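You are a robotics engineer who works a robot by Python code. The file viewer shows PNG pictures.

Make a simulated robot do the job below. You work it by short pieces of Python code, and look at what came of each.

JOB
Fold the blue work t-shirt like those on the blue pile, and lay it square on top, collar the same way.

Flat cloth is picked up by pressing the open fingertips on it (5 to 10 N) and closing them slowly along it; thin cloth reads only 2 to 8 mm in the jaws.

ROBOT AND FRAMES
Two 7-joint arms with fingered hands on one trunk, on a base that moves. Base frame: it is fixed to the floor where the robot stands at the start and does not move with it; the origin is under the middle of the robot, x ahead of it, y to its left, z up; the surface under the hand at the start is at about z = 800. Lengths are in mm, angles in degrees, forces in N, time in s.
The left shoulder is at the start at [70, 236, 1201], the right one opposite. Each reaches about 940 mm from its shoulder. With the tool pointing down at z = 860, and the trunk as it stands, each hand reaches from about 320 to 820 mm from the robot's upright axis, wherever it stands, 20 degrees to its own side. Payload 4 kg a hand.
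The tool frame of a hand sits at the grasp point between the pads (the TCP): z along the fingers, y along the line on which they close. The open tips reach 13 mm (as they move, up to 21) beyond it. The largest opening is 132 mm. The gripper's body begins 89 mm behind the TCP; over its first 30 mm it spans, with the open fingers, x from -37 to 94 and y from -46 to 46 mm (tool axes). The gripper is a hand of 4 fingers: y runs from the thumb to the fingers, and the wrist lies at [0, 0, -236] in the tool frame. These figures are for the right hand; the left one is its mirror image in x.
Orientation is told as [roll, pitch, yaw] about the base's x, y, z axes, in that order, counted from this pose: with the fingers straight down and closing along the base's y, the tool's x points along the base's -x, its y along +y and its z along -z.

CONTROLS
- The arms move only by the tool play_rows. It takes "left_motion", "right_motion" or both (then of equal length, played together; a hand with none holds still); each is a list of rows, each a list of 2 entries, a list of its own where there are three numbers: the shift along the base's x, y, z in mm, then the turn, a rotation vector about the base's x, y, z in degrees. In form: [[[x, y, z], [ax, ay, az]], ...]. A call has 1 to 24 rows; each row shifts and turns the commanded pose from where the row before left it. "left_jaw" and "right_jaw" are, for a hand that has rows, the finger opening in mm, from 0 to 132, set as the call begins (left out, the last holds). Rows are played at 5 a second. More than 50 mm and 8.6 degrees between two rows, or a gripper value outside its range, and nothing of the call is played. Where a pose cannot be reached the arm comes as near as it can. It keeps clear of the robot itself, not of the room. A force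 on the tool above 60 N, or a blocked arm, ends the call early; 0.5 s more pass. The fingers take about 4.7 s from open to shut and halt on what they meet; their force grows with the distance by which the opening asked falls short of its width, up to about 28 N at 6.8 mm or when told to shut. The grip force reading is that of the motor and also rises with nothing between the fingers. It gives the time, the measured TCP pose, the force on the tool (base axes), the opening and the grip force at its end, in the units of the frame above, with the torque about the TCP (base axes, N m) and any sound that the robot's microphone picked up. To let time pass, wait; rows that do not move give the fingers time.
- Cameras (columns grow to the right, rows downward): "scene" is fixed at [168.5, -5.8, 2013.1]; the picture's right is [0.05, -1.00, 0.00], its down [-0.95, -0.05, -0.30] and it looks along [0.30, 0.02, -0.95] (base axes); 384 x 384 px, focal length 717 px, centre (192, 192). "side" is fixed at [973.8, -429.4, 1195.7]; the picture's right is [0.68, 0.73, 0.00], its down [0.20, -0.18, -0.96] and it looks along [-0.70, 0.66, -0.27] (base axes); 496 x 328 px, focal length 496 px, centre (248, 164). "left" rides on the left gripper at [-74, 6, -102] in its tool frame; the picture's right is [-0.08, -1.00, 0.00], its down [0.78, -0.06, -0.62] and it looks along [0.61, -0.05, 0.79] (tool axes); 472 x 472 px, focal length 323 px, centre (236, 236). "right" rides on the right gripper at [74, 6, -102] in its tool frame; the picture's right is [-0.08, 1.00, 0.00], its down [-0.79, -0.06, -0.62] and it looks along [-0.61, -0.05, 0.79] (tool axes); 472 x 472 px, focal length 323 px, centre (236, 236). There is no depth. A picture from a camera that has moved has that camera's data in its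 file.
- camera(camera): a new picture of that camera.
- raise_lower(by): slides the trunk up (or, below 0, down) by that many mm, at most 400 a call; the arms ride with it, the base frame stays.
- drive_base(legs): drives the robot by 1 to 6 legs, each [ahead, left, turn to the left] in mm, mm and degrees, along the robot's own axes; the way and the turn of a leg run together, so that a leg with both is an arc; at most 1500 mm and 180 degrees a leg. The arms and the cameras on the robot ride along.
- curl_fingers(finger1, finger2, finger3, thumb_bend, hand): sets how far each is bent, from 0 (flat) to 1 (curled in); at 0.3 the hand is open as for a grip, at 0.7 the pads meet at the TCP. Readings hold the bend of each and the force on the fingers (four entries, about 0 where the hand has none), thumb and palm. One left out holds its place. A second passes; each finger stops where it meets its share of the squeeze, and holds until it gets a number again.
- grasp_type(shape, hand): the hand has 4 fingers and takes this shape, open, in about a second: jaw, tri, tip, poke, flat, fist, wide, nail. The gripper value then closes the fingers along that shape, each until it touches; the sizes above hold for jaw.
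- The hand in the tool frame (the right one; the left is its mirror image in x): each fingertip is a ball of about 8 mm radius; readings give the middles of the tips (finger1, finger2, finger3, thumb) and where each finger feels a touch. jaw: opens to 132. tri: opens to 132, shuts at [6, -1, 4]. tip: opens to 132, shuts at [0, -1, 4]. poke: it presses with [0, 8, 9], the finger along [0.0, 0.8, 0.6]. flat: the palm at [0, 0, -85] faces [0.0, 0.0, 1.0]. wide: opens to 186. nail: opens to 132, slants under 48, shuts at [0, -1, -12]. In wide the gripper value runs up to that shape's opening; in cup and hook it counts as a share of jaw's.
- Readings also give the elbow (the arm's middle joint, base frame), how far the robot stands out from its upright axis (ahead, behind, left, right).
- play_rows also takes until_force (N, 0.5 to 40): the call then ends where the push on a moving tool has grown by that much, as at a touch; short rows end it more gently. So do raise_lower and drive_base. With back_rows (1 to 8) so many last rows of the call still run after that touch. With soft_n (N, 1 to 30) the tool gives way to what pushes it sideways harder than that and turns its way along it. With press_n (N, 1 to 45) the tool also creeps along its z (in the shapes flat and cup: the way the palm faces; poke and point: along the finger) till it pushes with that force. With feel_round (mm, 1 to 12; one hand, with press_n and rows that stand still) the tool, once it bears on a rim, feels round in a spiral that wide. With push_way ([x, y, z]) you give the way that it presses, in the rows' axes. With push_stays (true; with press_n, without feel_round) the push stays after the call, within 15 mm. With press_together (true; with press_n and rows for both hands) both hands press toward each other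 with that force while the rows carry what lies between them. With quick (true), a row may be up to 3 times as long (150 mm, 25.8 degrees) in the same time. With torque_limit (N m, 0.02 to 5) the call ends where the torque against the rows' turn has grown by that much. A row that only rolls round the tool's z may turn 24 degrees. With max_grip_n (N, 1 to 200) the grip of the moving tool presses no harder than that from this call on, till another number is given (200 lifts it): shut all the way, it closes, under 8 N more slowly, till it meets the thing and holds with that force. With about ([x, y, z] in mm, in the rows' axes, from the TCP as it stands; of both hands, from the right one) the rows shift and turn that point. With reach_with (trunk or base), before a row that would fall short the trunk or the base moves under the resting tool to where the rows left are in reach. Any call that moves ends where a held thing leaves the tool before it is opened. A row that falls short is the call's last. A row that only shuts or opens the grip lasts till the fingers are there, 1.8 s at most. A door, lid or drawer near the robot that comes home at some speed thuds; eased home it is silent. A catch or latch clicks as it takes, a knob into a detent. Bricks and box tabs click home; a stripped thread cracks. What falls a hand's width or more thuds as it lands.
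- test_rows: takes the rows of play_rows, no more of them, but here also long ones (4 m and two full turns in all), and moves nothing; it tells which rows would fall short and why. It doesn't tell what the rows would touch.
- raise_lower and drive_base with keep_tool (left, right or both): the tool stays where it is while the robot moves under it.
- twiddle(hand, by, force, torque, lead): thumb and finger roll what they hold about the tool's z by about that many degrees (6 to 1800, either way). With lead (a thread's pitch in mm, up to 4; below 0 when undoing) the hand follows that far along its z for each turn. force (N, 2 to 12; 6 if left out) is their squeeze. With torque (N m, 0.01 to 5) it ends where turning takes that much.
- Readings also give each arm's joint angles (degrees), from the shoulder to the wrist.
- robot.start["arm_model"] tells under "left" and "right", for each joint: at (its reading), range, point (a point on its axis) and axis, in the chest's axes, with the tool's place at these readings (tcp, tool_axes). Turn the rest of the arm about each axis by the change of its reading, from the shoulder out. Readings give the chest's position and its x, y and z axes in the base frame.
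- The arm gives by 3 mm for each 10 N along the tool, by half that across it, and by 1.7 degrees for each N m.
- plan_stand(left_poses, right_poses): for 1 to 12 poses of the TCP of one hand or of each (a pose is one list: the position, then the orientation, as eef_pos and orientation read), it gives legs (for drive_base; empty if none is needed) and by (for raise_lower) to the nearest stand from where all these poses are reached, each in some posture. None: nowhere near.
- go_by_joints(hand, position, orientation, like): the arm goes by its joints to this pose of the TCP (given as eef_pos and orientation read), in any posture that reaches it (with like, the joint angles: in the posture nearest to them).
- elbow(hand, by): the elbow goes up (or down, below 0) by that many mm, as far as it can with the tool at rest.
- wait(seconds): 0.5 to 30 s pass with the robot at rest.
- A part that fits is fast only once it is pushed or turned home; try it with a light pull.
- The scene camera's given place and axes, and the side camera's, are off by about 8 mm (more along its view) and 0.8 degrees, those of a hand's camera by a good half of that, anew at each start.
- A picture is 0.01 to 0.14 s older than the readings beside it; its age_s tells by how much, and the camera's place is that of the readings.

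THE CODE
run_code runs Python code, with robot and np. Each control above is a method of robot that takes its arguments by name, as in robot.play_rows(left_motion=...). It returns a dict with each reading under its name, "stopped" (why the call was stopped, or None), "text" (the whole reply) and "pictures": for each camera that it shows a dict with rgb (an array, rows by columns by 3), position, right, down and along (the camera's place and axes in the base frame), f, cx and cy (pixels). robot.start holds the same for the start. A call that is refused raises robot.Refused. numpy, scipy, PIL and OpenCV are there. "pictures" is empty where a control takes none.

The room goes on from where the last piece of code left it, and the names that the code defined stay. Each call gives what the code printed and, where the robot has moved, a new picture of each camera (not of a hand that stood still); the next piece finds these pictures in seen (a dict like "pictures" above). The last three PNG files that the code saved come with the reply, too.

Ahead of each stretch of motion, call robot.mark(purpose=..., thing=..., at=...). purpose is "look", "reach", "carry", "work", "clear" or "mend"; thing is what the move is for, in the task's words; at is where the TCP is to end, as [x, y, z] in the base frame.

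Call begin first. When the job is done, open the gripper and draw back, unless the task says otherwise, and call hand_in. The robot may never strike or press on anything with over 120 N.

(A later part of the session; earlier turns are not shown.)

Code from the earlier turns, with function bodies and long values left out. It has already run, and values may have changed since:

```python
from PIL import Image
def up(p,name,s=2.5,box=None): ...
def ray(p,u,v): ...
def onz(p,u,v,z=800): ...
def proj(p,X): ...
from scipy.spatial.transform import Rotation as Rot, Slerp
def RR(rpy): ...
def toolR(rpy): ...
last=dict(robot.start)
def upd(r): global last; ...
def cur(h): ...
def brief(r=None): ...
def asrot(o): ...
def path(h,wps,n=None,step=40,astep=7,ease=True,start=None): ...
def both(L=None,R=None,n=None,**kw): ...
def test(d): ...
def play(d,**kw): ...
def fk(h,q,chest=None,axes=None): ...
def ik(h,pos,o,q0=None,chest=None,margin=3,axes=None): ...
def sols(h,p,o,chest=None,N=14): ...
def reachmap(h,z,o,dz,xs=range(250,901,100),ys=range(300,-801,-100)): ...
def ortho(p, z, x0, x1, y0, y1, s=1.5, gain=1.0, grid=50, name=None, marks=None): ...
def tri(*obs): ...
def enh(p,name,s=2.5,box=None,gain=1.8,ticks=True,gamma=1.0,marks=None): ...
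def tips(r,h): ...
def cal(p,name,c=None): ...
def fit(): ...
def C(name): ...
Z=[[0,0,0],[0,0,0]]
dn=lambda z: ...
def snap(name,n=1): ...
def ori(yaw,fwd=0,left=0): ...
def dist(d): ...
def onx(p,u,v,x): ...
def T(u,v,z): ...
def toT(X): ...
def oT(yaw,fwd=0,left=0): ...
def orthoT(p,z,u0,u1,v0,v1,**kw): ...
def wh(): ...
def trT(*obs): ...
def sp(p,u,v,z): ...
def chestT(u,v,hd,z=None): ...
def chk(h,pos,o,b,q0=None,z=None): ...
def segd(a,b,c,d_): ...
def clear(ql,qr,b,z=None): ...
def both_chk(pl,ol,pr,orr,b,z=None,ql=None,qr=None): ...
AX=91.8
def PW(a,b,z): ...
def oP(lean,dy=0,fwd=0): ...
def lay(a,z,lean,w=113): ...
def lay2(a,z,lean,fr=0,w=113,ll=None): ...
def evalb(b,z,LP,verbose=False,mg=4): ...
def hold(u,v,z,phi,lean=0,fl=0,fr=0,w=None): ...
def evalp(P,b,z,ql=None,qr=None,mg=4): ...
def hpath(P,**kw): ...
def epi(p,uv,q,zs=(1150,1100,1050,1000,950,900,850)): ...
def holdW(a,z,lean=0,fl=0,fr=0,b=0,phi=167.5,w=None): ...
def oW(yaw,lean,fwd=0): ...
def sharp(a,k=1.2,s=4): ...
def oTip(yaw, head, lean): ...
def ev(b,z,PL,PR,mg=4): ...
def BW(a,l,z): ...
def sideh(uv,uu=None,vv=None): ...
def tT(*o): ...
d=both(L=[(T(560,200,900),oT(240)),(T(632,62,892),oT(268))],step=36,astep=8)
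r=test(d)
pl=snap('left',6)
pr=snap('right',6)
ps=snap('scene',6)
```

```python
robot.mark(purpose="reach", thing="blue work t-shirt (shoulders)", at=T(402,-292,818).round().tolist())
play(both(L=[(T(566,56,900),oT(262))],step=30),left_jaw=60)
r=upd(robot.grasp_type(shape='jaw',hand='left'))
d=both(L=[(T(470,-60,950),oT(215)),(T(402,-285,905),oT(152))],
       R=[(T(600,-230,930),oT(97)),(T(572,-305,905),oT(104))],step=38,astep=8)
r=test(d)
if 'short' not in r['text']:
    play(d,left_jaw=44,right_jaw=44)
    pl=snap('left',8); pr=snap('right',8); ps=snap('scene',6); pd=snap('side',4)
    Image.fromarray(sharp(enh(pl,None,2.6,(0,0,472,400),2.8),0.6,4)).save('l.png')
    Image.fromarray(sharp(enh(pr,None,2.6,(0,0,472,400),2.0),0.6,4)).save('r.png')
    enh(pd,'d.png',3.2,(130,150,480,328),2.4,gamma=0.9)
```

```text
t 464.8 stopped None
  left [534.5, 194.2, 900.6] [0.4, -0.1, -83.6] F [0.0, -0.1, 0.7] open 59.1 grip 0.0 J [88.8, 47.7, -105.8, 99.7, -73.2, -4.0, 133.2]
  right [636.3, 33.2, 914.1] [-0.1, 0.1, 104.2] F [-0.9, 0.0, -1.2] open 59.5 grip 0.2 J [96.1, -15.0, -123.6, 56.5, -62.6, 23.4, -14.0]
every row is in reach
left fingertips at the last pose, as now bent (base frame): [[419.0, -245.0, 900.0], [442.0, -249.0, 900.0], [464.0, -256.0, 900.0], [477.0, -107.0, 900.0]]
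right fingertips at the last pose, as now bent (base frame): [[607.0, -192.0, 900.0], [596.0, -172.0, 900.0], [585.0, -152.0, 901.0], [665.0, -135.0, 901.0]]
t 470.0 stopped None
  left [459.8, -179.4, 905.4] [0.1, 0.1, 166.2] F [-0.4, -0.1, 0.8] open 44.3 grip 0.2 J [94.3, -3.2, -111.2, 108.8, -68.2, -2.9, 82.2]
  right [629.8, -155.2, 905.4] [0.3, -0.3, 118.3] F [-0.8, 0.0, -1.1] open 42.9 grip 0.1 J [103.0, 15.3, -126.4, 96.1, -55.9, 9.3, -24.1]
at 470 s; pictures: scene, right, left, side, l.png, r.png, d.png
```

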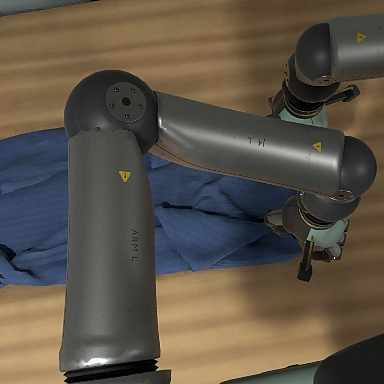

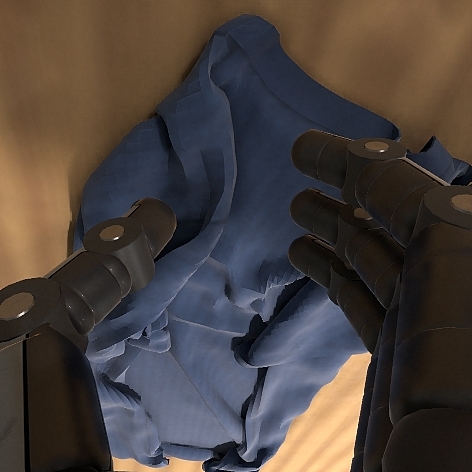

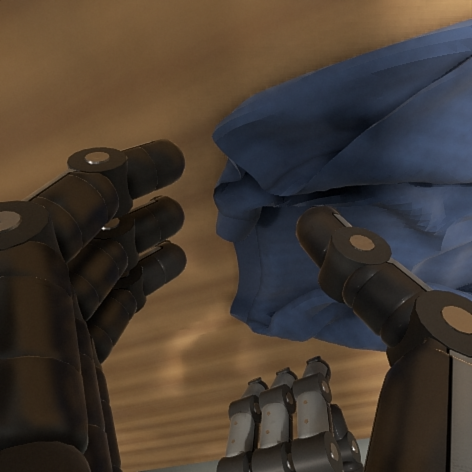

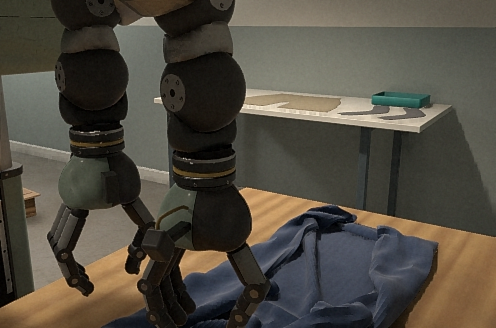

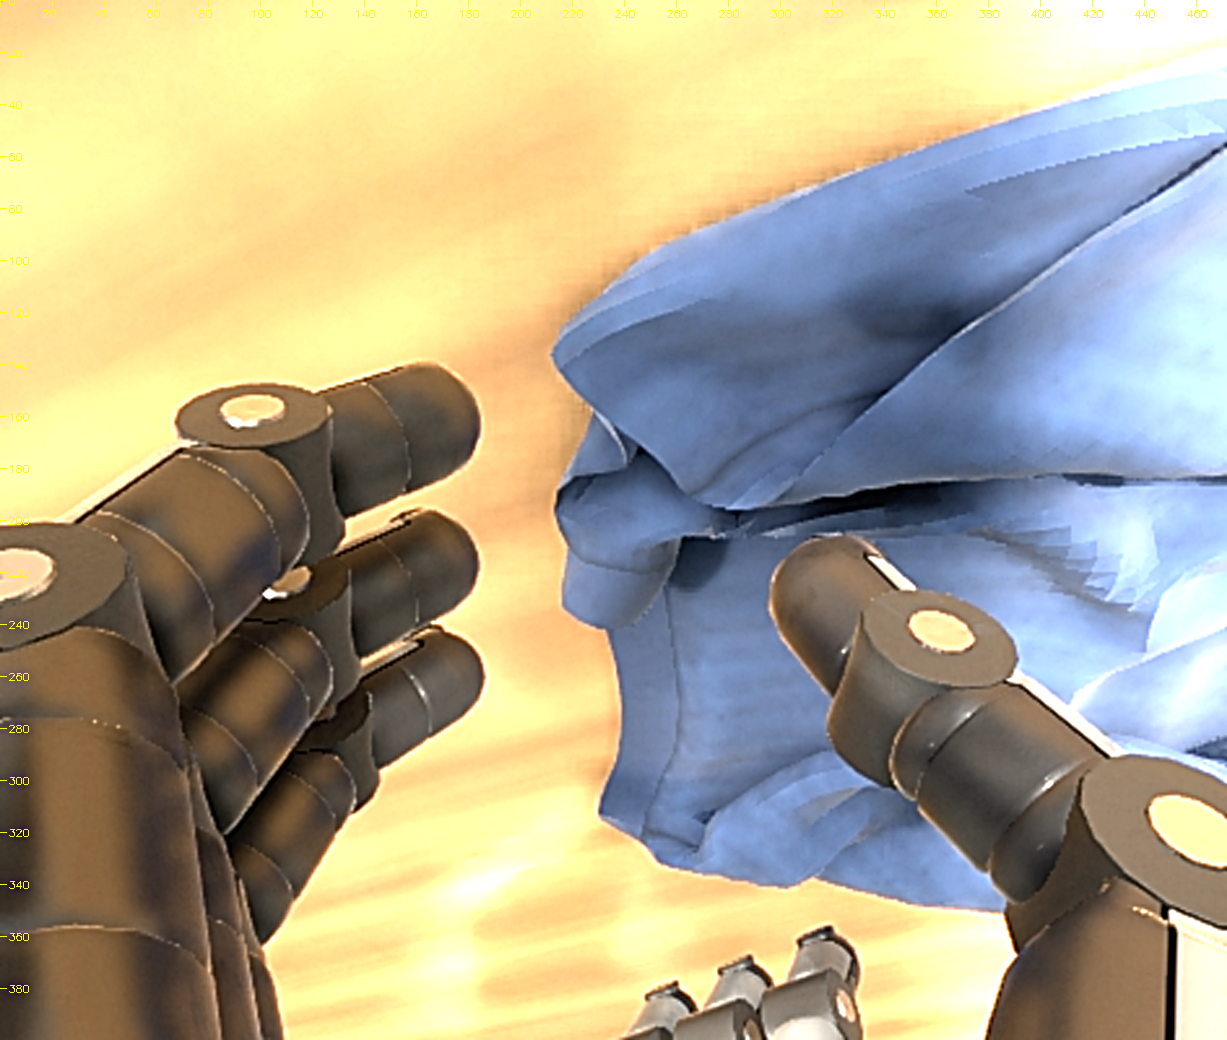

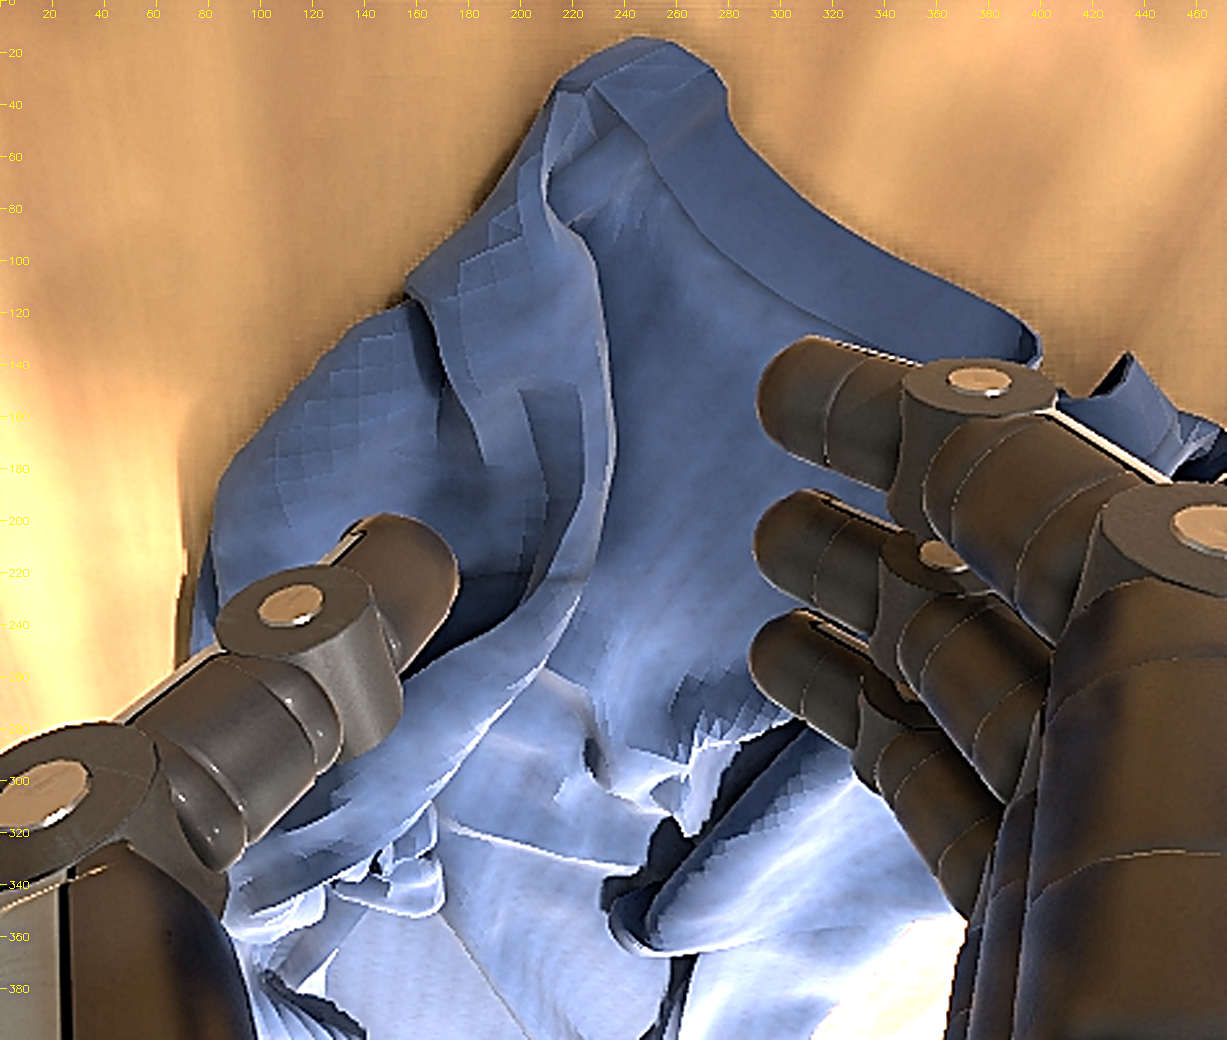

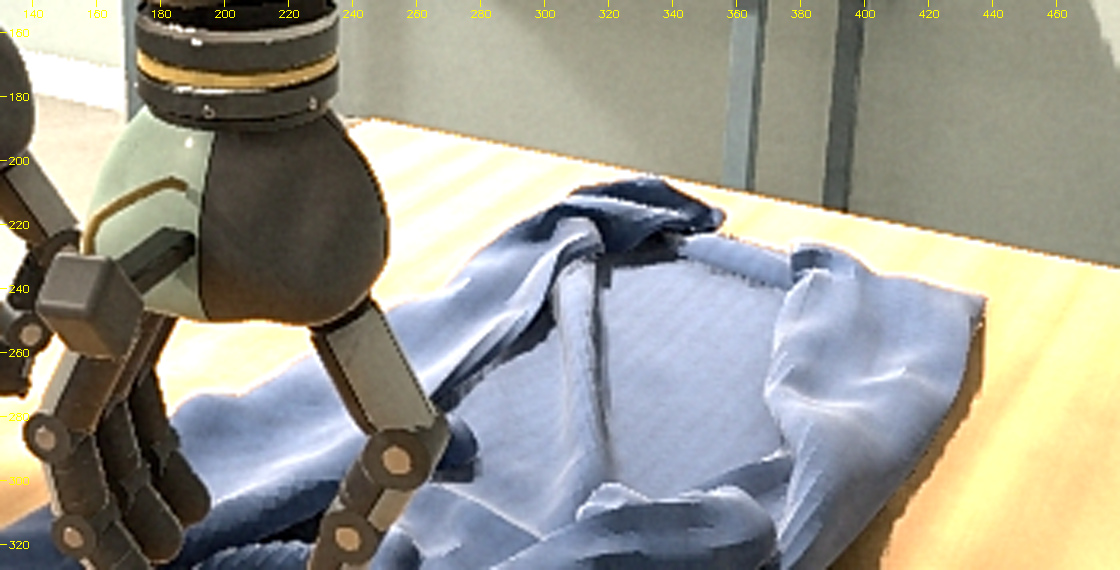

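```python
for uv in((218,35),(208,70),(228,100),(235,140),(236,170),(228,222)):
    print(uv,[(toT(onz(pr,*uv,z)).round(0)[:2].tolist(),np.round(proj(pl,onz(pr,*uv,z))).tolist()) for z in (810,820,830)])
print('near corner',[(toT(onz(pl,212,136,z)).round(0).tolist(),np.round(proj(pr,onz(pl,212,136,z))).tolist()) for z in (805,815,825)])
print('near pts',[toT(onz(pl,*uv,815)).round(0).tolist() for uv in((230,158),(268,194),(300,190),(214,195),(222,240),(260,92))])
Image.fromarray(sharp(enh(pl,None,7,(215,250,400,360),3.0),0.6,6)).save('l.png')
```

```text
(218, 35) [([588.0, -358.0], [247.0, 328.0]), ([588.0, -359.0], [246.0, 337.0]), ([588.0, -360.0], [245.0, 346.0])]
(208, 70) [([592.0, -341.0], [264.0, 326.0]), ([591.0, -343.0], [262.0, 335.0]), ([591.0, -345.0], [261.0, 344.0])]
(228, 100) [([578.0, -327.0], [272.0, 315.0]), ([579.0, -330.0], [271.0, 325.0]), ([579.0, -332.0], [269.0, 335.0])]
(235, 140) [([571.0, -304.0], [293.0, 304.0]), ([571.0, -308.0], [290.0, 314.0]), ([572.0, -312.0], [288.0, 325.0])]
(236, 170) [([567.0, -284.0], [313.0, 296.0]), ([567.0, -289.0], [310.0, 306.0]), ([568.0, -294.0], [307.0, 318.0])]
(228, 222) [([566.0, -241.0], [360.0, 282.0]), ([566.0, -248.0], [356.0, 294.0]), ([567.0, -255.0], [351.0, 306.0])]
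near corner [([399.0, -304.0, 805.0], [480.0, 177.0]), ([396.0, -302.0, 815.0], [491.0, 188.0]), ([392.0, -299.0, 825.0], [503.0, 199.0])]
near pts [[413.0, -297.0, 815.0], [447.0, -284.0, 815.0], [453.0, -263.0, 815.0], [433.0, -319.0, 815.0], [472.0, -330.0, 815.0], [384.0, -266.0, 815.0]]
at 470 s; pictures: l.png
```

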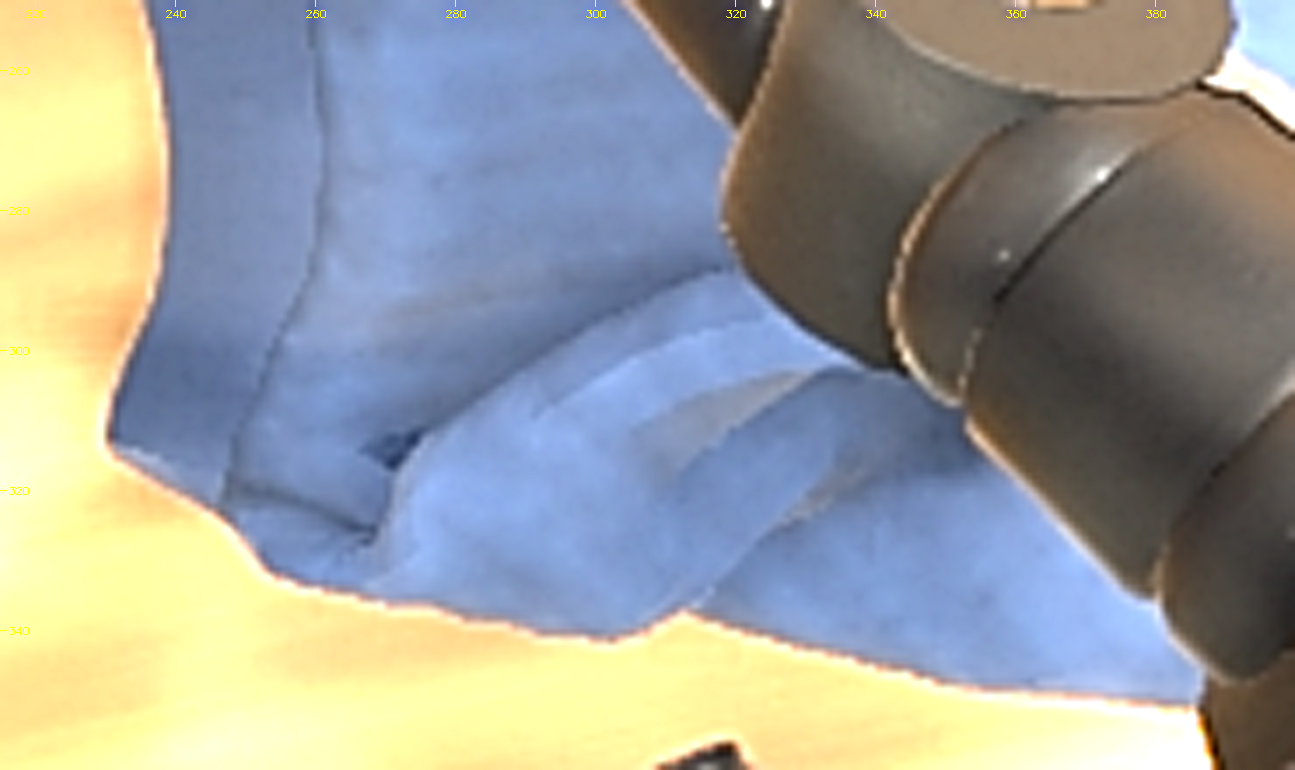

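```python
d=both(L=[(T(402,-292,822),oT(154))],R=[(T(584,-306,821),oT(108))],step=22)
r=test(d)
if 'short' not in r['text']:
    play(d,left_jaw=42,right_jaw=28)
    play({'left_motion':[Z]*5},press_n=4); wh()
    pl=snap('left',4); pr=snap('right',4); a=np.hstack([enh(pl,None,1.7,None,2.8),enh(pr,None,1.7,None,2.0)])
    Image.fromarray(a).save('h.png')
```

```text
every row is in reach
left fingertips at the last pose, as now bent (base frame): [[433.0, -206.0, 816.0], [455.0, -211.0, 816.0], [478.0, -216.0, 816.0], [468.0, -152.0, 818.0]]
right fingertips at the last pose, as now bent (base frame): [[628.0, -187.0, 815.0], [615.0, -168.0, 815.0], [603.0, -148.0, 815.0], [668.0, -134.0, 817.0]]
t 472.3 stopped None
  left [461.7, -182.1, 821.0] [0.0, -0.2, 168.2] F [-0.3, 0.2, 0.8] open 43.3 grip 0.1 J [84.8, -6.0, -118.7, 99.0, -62.9, -9.4, 77.6]
  right [641.5, -152.0, 821.6] [0.0, -0.1, 122.2] F [-1.0, 0.3, -0.3] open 27.7 grip 0.0 J [92.1, 12.0, -128.5, 84.9, -52.1, 5.0, -33.6]
t 473.8 stopped None
  left [461.6, -182.1, 818.3] [0.0, -0.2, 168.2] F [-0.2, 0.2, 1.3] open 43.3 grip 0.0 J [84.5, -6.1, -118.9, 98.7, -62.7, -9.6, 77.3]
  right [641.6, -152.0, 821.6] [0.0, -0.1, 122.2] F [-0.8, 0.2, -0.2] open 27.7 grip 0.0 J [92.1, 12.0, -128.5, 84.9, -52.1, 5.0, -33.6]
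left uvz [ 402.3 -290.5  818.3]
right uvz [ 584.2 -305.8  821.6]
base uv [  49.6 -223.5] 14.9 trunk [-793.0, 147.0]
at 474 s; pictures: scene, right, left, side, h.png
```

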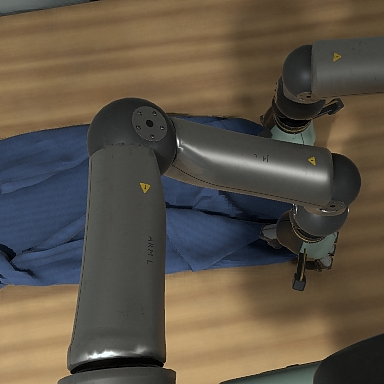

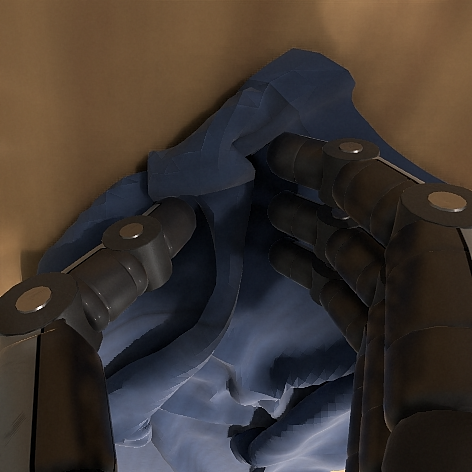

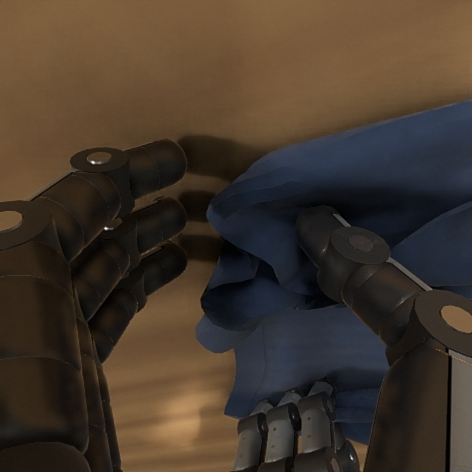

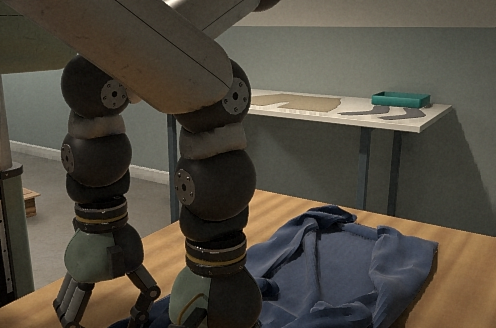

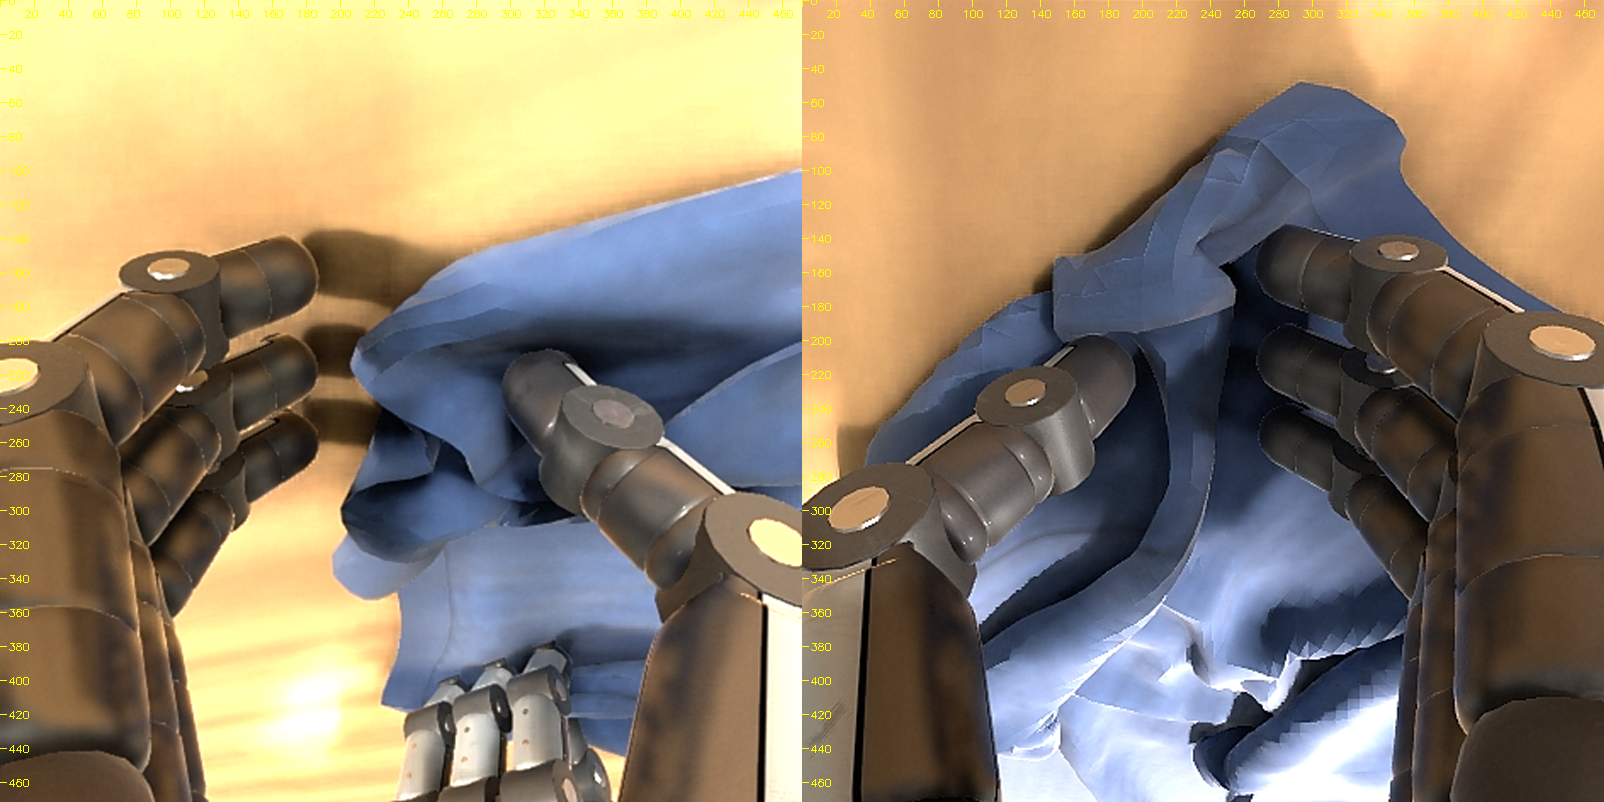

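```python
play({'left_motion':[Z]*4},press_n=4.5)
sh=(T(-0.95,-0.31,0)*0.9).tolist()
play({'left_motion':[Z]*9,'right_motion':[[sh,[0,0,0]]]*9},left_jaw=0,right_jaw=0)
print(last['left_fingertips'],last['right_fingertips'])
robot.mark(purpose="carry", thing="blue work t-shirt (by the shoulders, onto the blue pile)", at=PW(-410,115,1060).round().tolist())
d=both(L=[(T(400,-305,862),oT(158))],R=[(T(598,-325,866),oT(85))],step=16,astep=7)
play(d)
pl=snap('left',4); pr=snap('right',4); pd=snap('side',4)
Image.fromarray(np.hstack([enh(pl,None,1.7,None,2.8),enh(pr,None,1.7,None,2.0)])).save('h.png')
enh(pd,'d.png',4,(0,200,260,328),2.4,gamma=0.9)
```

```text
t 475.0 stopped None
  left [462.1, -182.2, 817.5] [-0.2, -0.1, 168.2] F [-0.5, 0.4, 3.5] open 41.4 grip 0.0 J [84.4, -6.2, -119.0, 98.5, -62.8, -9.6, 77.3]
  right [641.6, -152.0, 821.6] [0.0, -0.1, 122.2] F [-1.0, 0.2, -0.3] open 27.9 grip 0.1 J [92.1, 12.0, -128.5, 84.9, -52.1, 5.1, -33.6]
t 479.7 stopped None
  left [462.1, -182.1, 817.4] [0.0, -0.2, 168.2] F [-0.3, 0.9, 3.0] open 0.0 grip 27.8 J [84.4, -6.1, -119.0, 98.5, -62.7, -9.6, 77.2]
  right [634.6, -155.9, 821.1] [0.0, -0.1, 122.2] F [-0.2, 0.1, -0.5] open 0.0 grip 28.4 J [92.2, 12.8, -128.4, 86.9, -52.1, 3.8, -32.8]
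[[-23.6, -9.7, -1.5], [-0.7, 8.8, 6.9], [23.8, -5.2, 3.1], [-0.2, -10.5, 1.7]] [[23.3, -11.0, -1.2], [0.0, 12.9, 9.0], [-23.4, -11.7, -1.7], [0.5, -1.3, 1.0]]
t 481.3 stopped None
  left [462.7, -197.0, 860.7] [0.0, 0.0, 172.3] F [-0.3, 0.4, 0.1] open 0.0 grip 28.1 J [87.6, -6.6, -113.6, 101.4, -67.5, -7.1, 84.8]
  right [660.0, -167.7, 866.1] [-0.1, 0.0, 99.5] F [-0.8, 0.3, -1.3] open 0.0 grip 28.4 J [94.5, 17.2, -122.6, 87.2, -58.9, 5.4, -14.5]
at 482 s; pictures: scene, right, left, side, h.png, d.png
```

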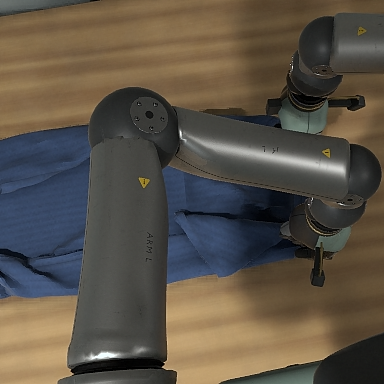

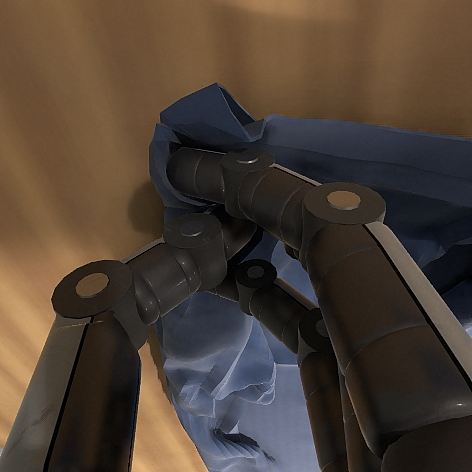

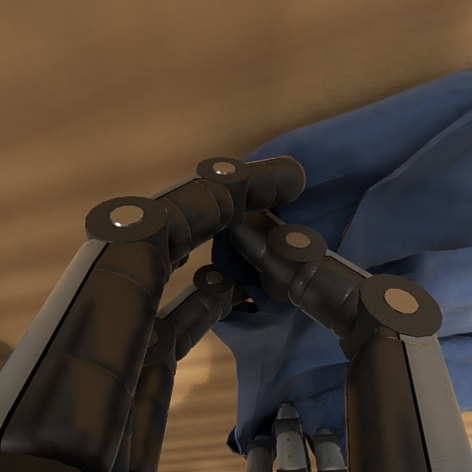

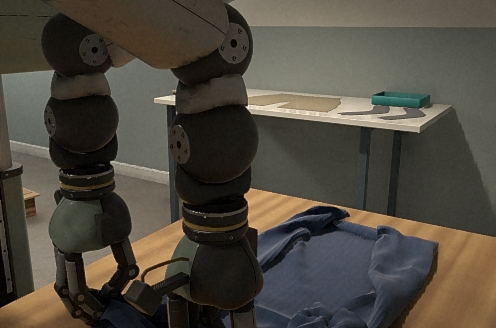

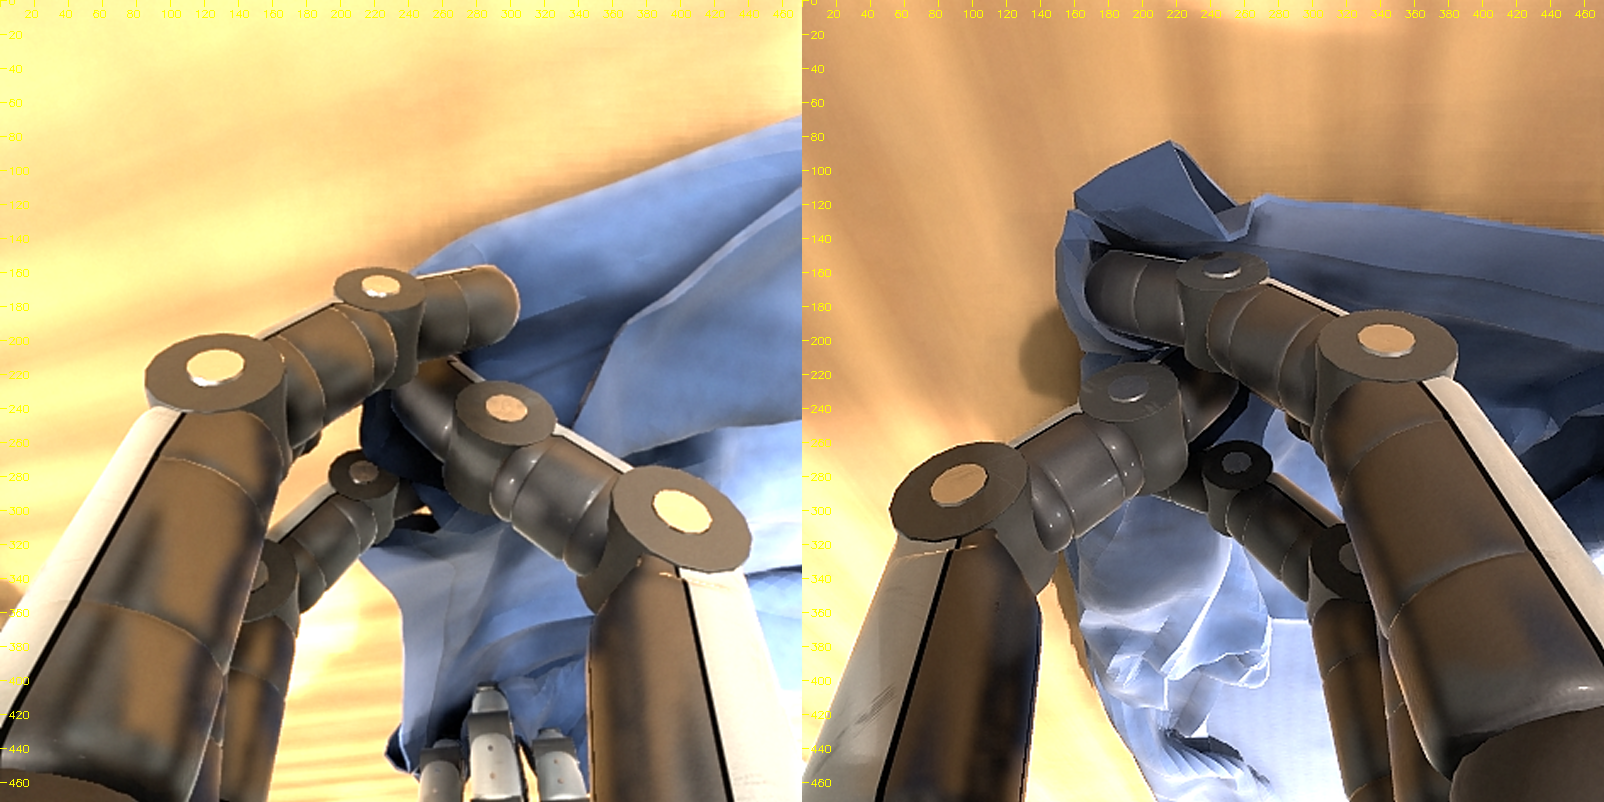

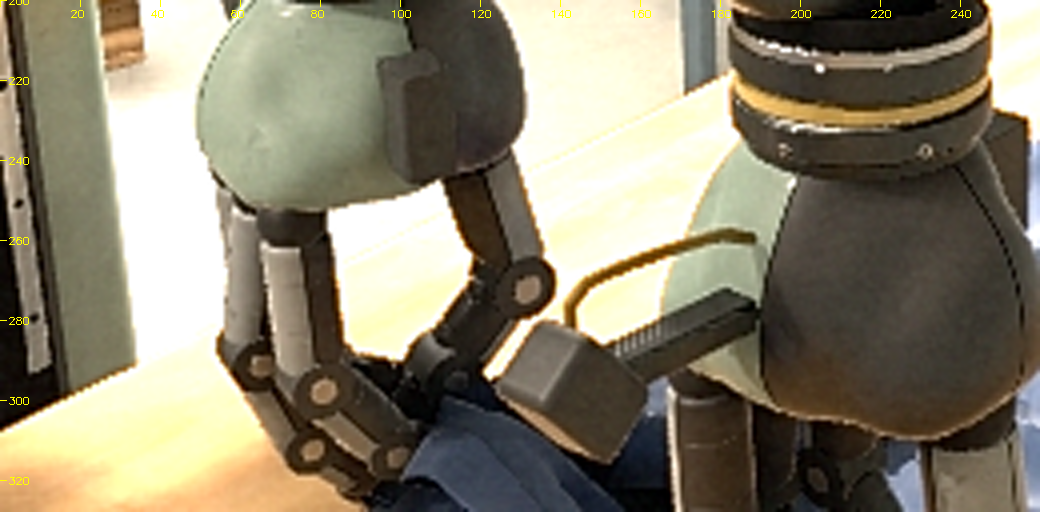

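```python
def oQ(yaw,lean,fwd=0): return Rot.from_euler('z',AX-90,degrees=True)*ori(yaw,fwd,-lean)  # lean>0: tips toward the fold end (-y)
d=both(L=[(PW(385,-94,900),oQ(176,2)),(PW(345,-92,935),oQ(180,8))],R=[(PW(395,118,902),oQ(55,2)),(PW(345,134,935),oQ(0,8))],step=20,astep=7.5)
dist(d); r=test(d)
if 'short' not in r['text']:
    play(d)
    pl=snap('left',4); pr=snap('right',4); pd=snap('side',4); ps=snap('scene',4)
    Image.fromarray(np.hstack([enh(pl,None,1.7,None,2.8),enh(pr,None,1.7,None,2.0)])).save('h.png')
    enh(pd,'d.png',4,(0,130,300,328),2.6,gamma=0.8)
```

```text
[200. 202. 204. 206. 208. 210. 212. 214. 216. 218. 219. 221. 223. 224.
 225. 226.]
every row is in reach
left fingertips at the last pose, as now bent (base frame): [[447.0, -248.0, 935.0], [470.0, -271.0, 929.0], [493.0, -247.0, 934.0], [470.0, -253.0, 935.0]]
right fingertips at the last pose, as now bent (base frame): [[672.0, -262.0, 938.0], [695.0, -238.0, 924.0], [718.0, -260.0, 938.0], [695.0, -250.0, 935.0]]
t 485.3 stopped None
  left [470.5, -257.9, 935.3] [7.8, 0.1, -178.1] F [-0.6, -0.2, 0.4] open 0.0 grip 27.6 J [91.6, -7.0, -103.4, 103.0, -68.6, -2.7, 96.5]
  right [695.7, -250.1, 934.6] [-7.9, 0.2, 1.9] F [-0.8, 0.4, -1.4] open 0.0 grip 28.3 J [101.3, 23.5, -121.0, 88.1, -71.7, 9.3, 75.8]
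at 486 s; pictures: scene, right, left, side, h.png, d.png
```

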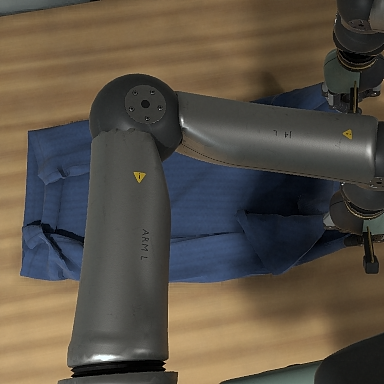

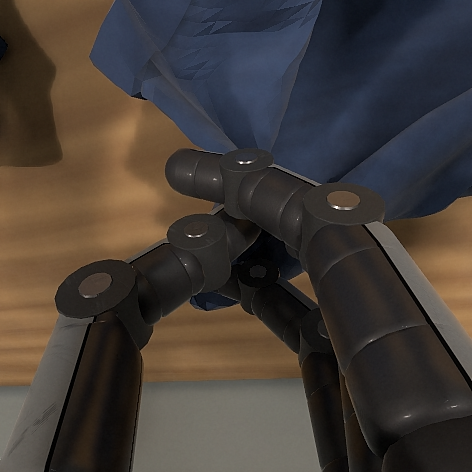

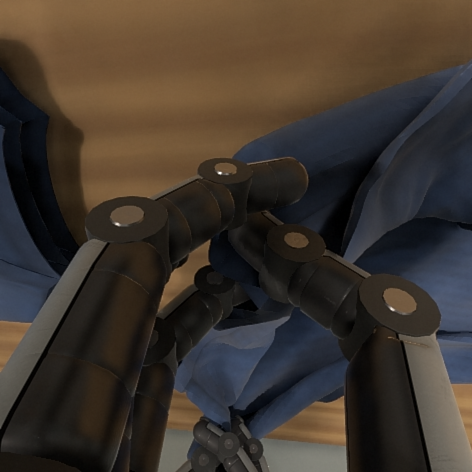

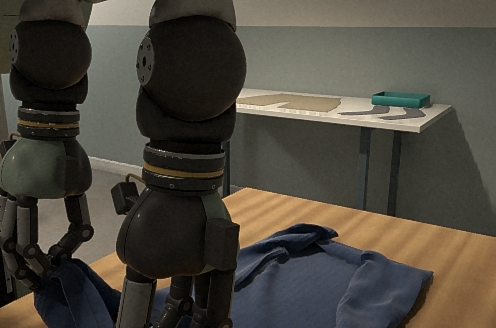

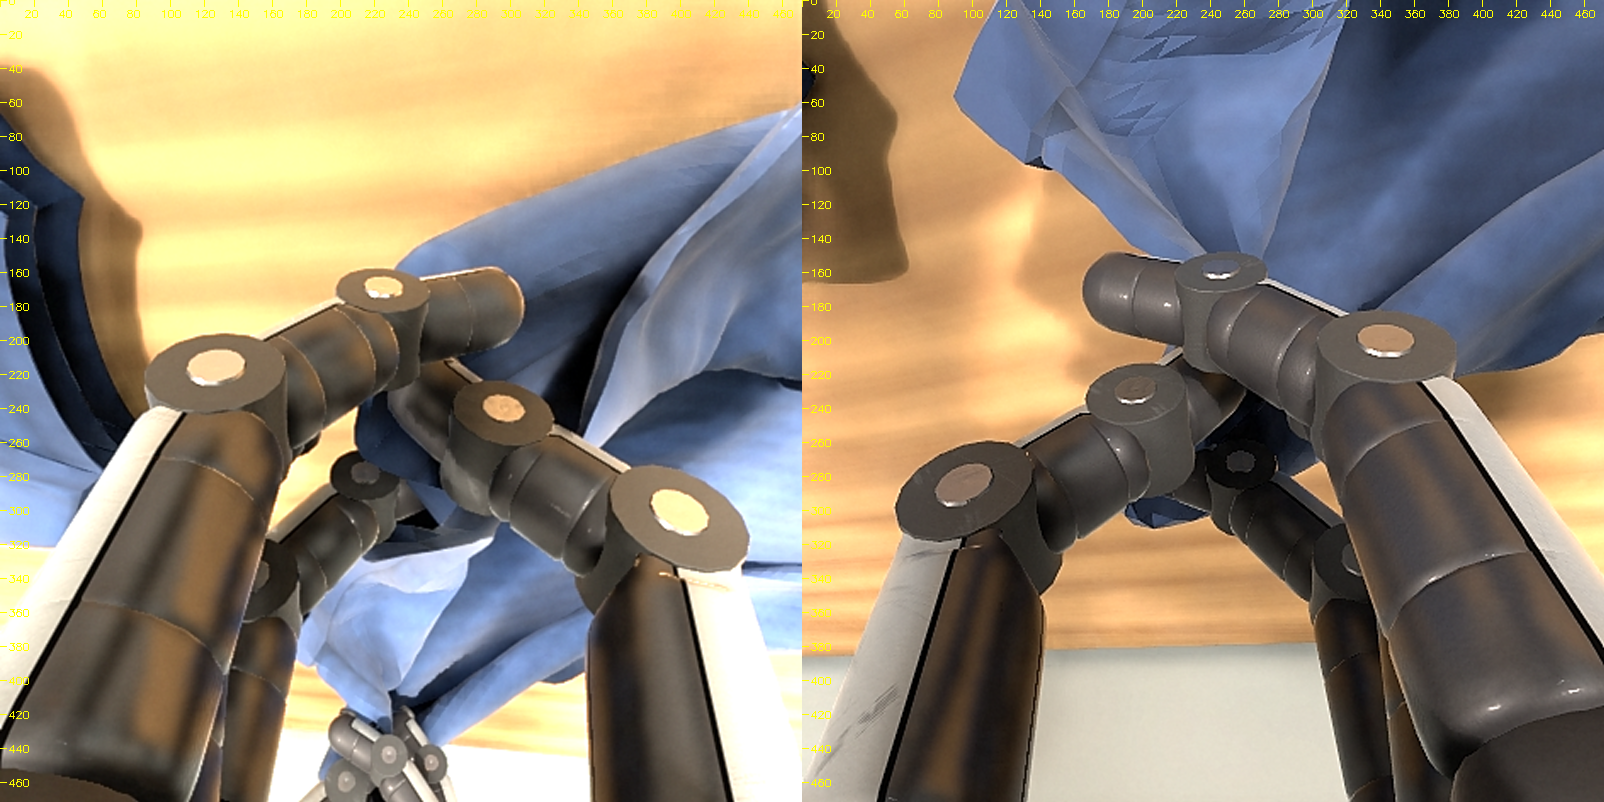

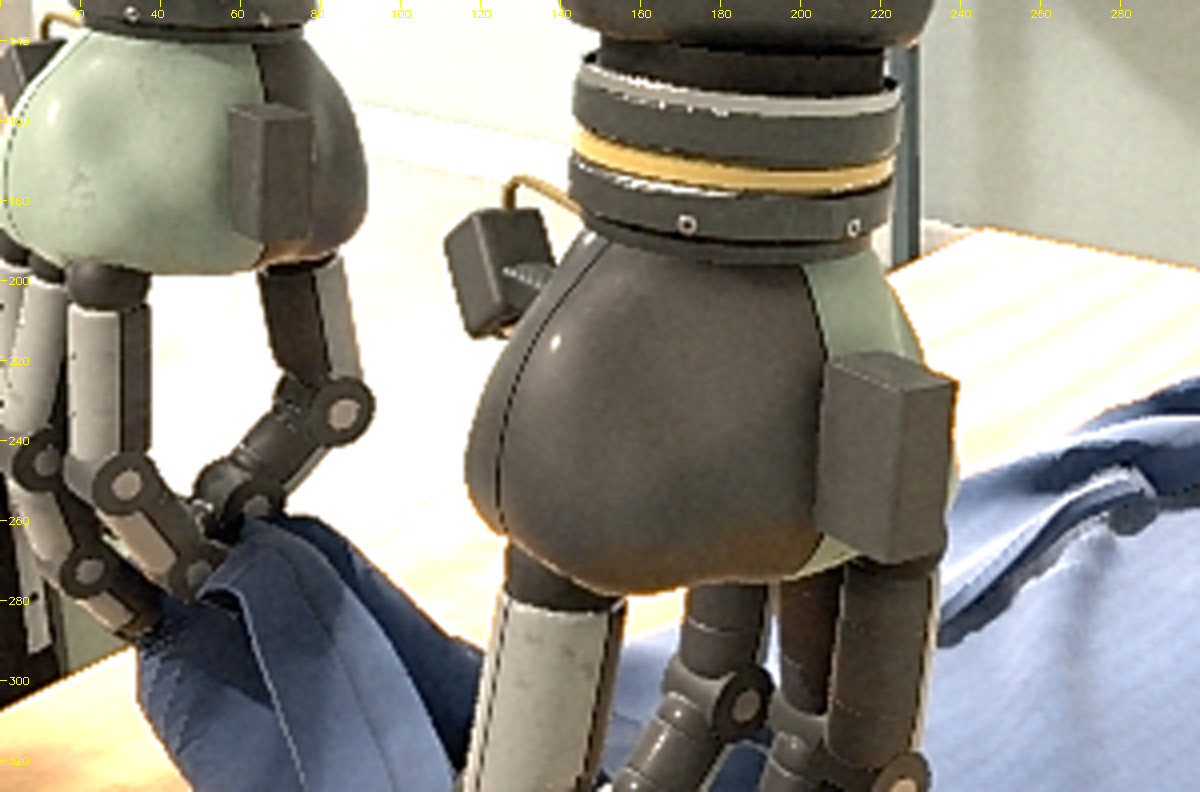

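```python
d=both(L=[(PW(290,-97,990),oQ(180,17)),(PW(215,-100,1055),oQ(180,28))],R=[(PW(290,143,990),oQ(0,17,3)),(PW(215,148,1055),oQ(0,26,6))],step=24,astep=6)
dist(d); r=test(d)
if 'short' not in r['text']:
    play(d); wh()
    pl=snap('left',4); pr=snap('right',4); pd=snap('side',4); ps=snap('scene',6)
    Image.fromarray(np.hstack([enh(pl,None,1.7,None,2.8),enh(pr,None,1.7,None,2.0)])).save('h.png')
    enh(pd,'d.png',3,(0,30,400,328),2.4,gamma=0.8)
    ortho(ps,810,330,830,-330,350,s=1.8,gain=1.8,name='s.png')
```

```text
[227. 231. 235. 239. 241. 243. 245. 247. 248. 248.]
every row is in reach
left fingertips at the last pose, as now bent (base frame): [[442.0, -377.0, 1051.0], [466.0, -402.0, 1054.0], [489.0, -378.0, 1050.0], [466.0, -384.0, 1054.0]]
right fingertips at the last pose, as now bent (base frame): [[690.0, -391.0, 1060.0], [715.0, -372.0, 1040.0], [736.0, -389.0, 1063.0], [714.0, -378.0, 1054.0]]
t 488.9 stopped None
  left [466.4, -388.4, 1055.3] [28.0, -0.3, -178.2] F [-0.2, 0.3, 0.1] open 0.0 grip 28.0 J [93.4, -9.5, -89.0, 101.9, -62.0, -1.0, 99.1]
  right [712.8, -380.8, 1055.6] [-26.1, -5.7, 3.1] F [-1.2, -0.5, -1.6] open 0.0 grip 28.1 J [123.6, 23.3, -138.3, 99.7, -78.3, 14.2, 75.6]
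left uvz [ 356.  -491.6 1055.3]
right uvz [ 596.7 -545.1 1055.6]
base uv [  49.6 -223.5] 14.9 trunk [-793.0, 147.0]
at 490 s; pictures: scene, right, left, side, h.png, d.png, s.png
```

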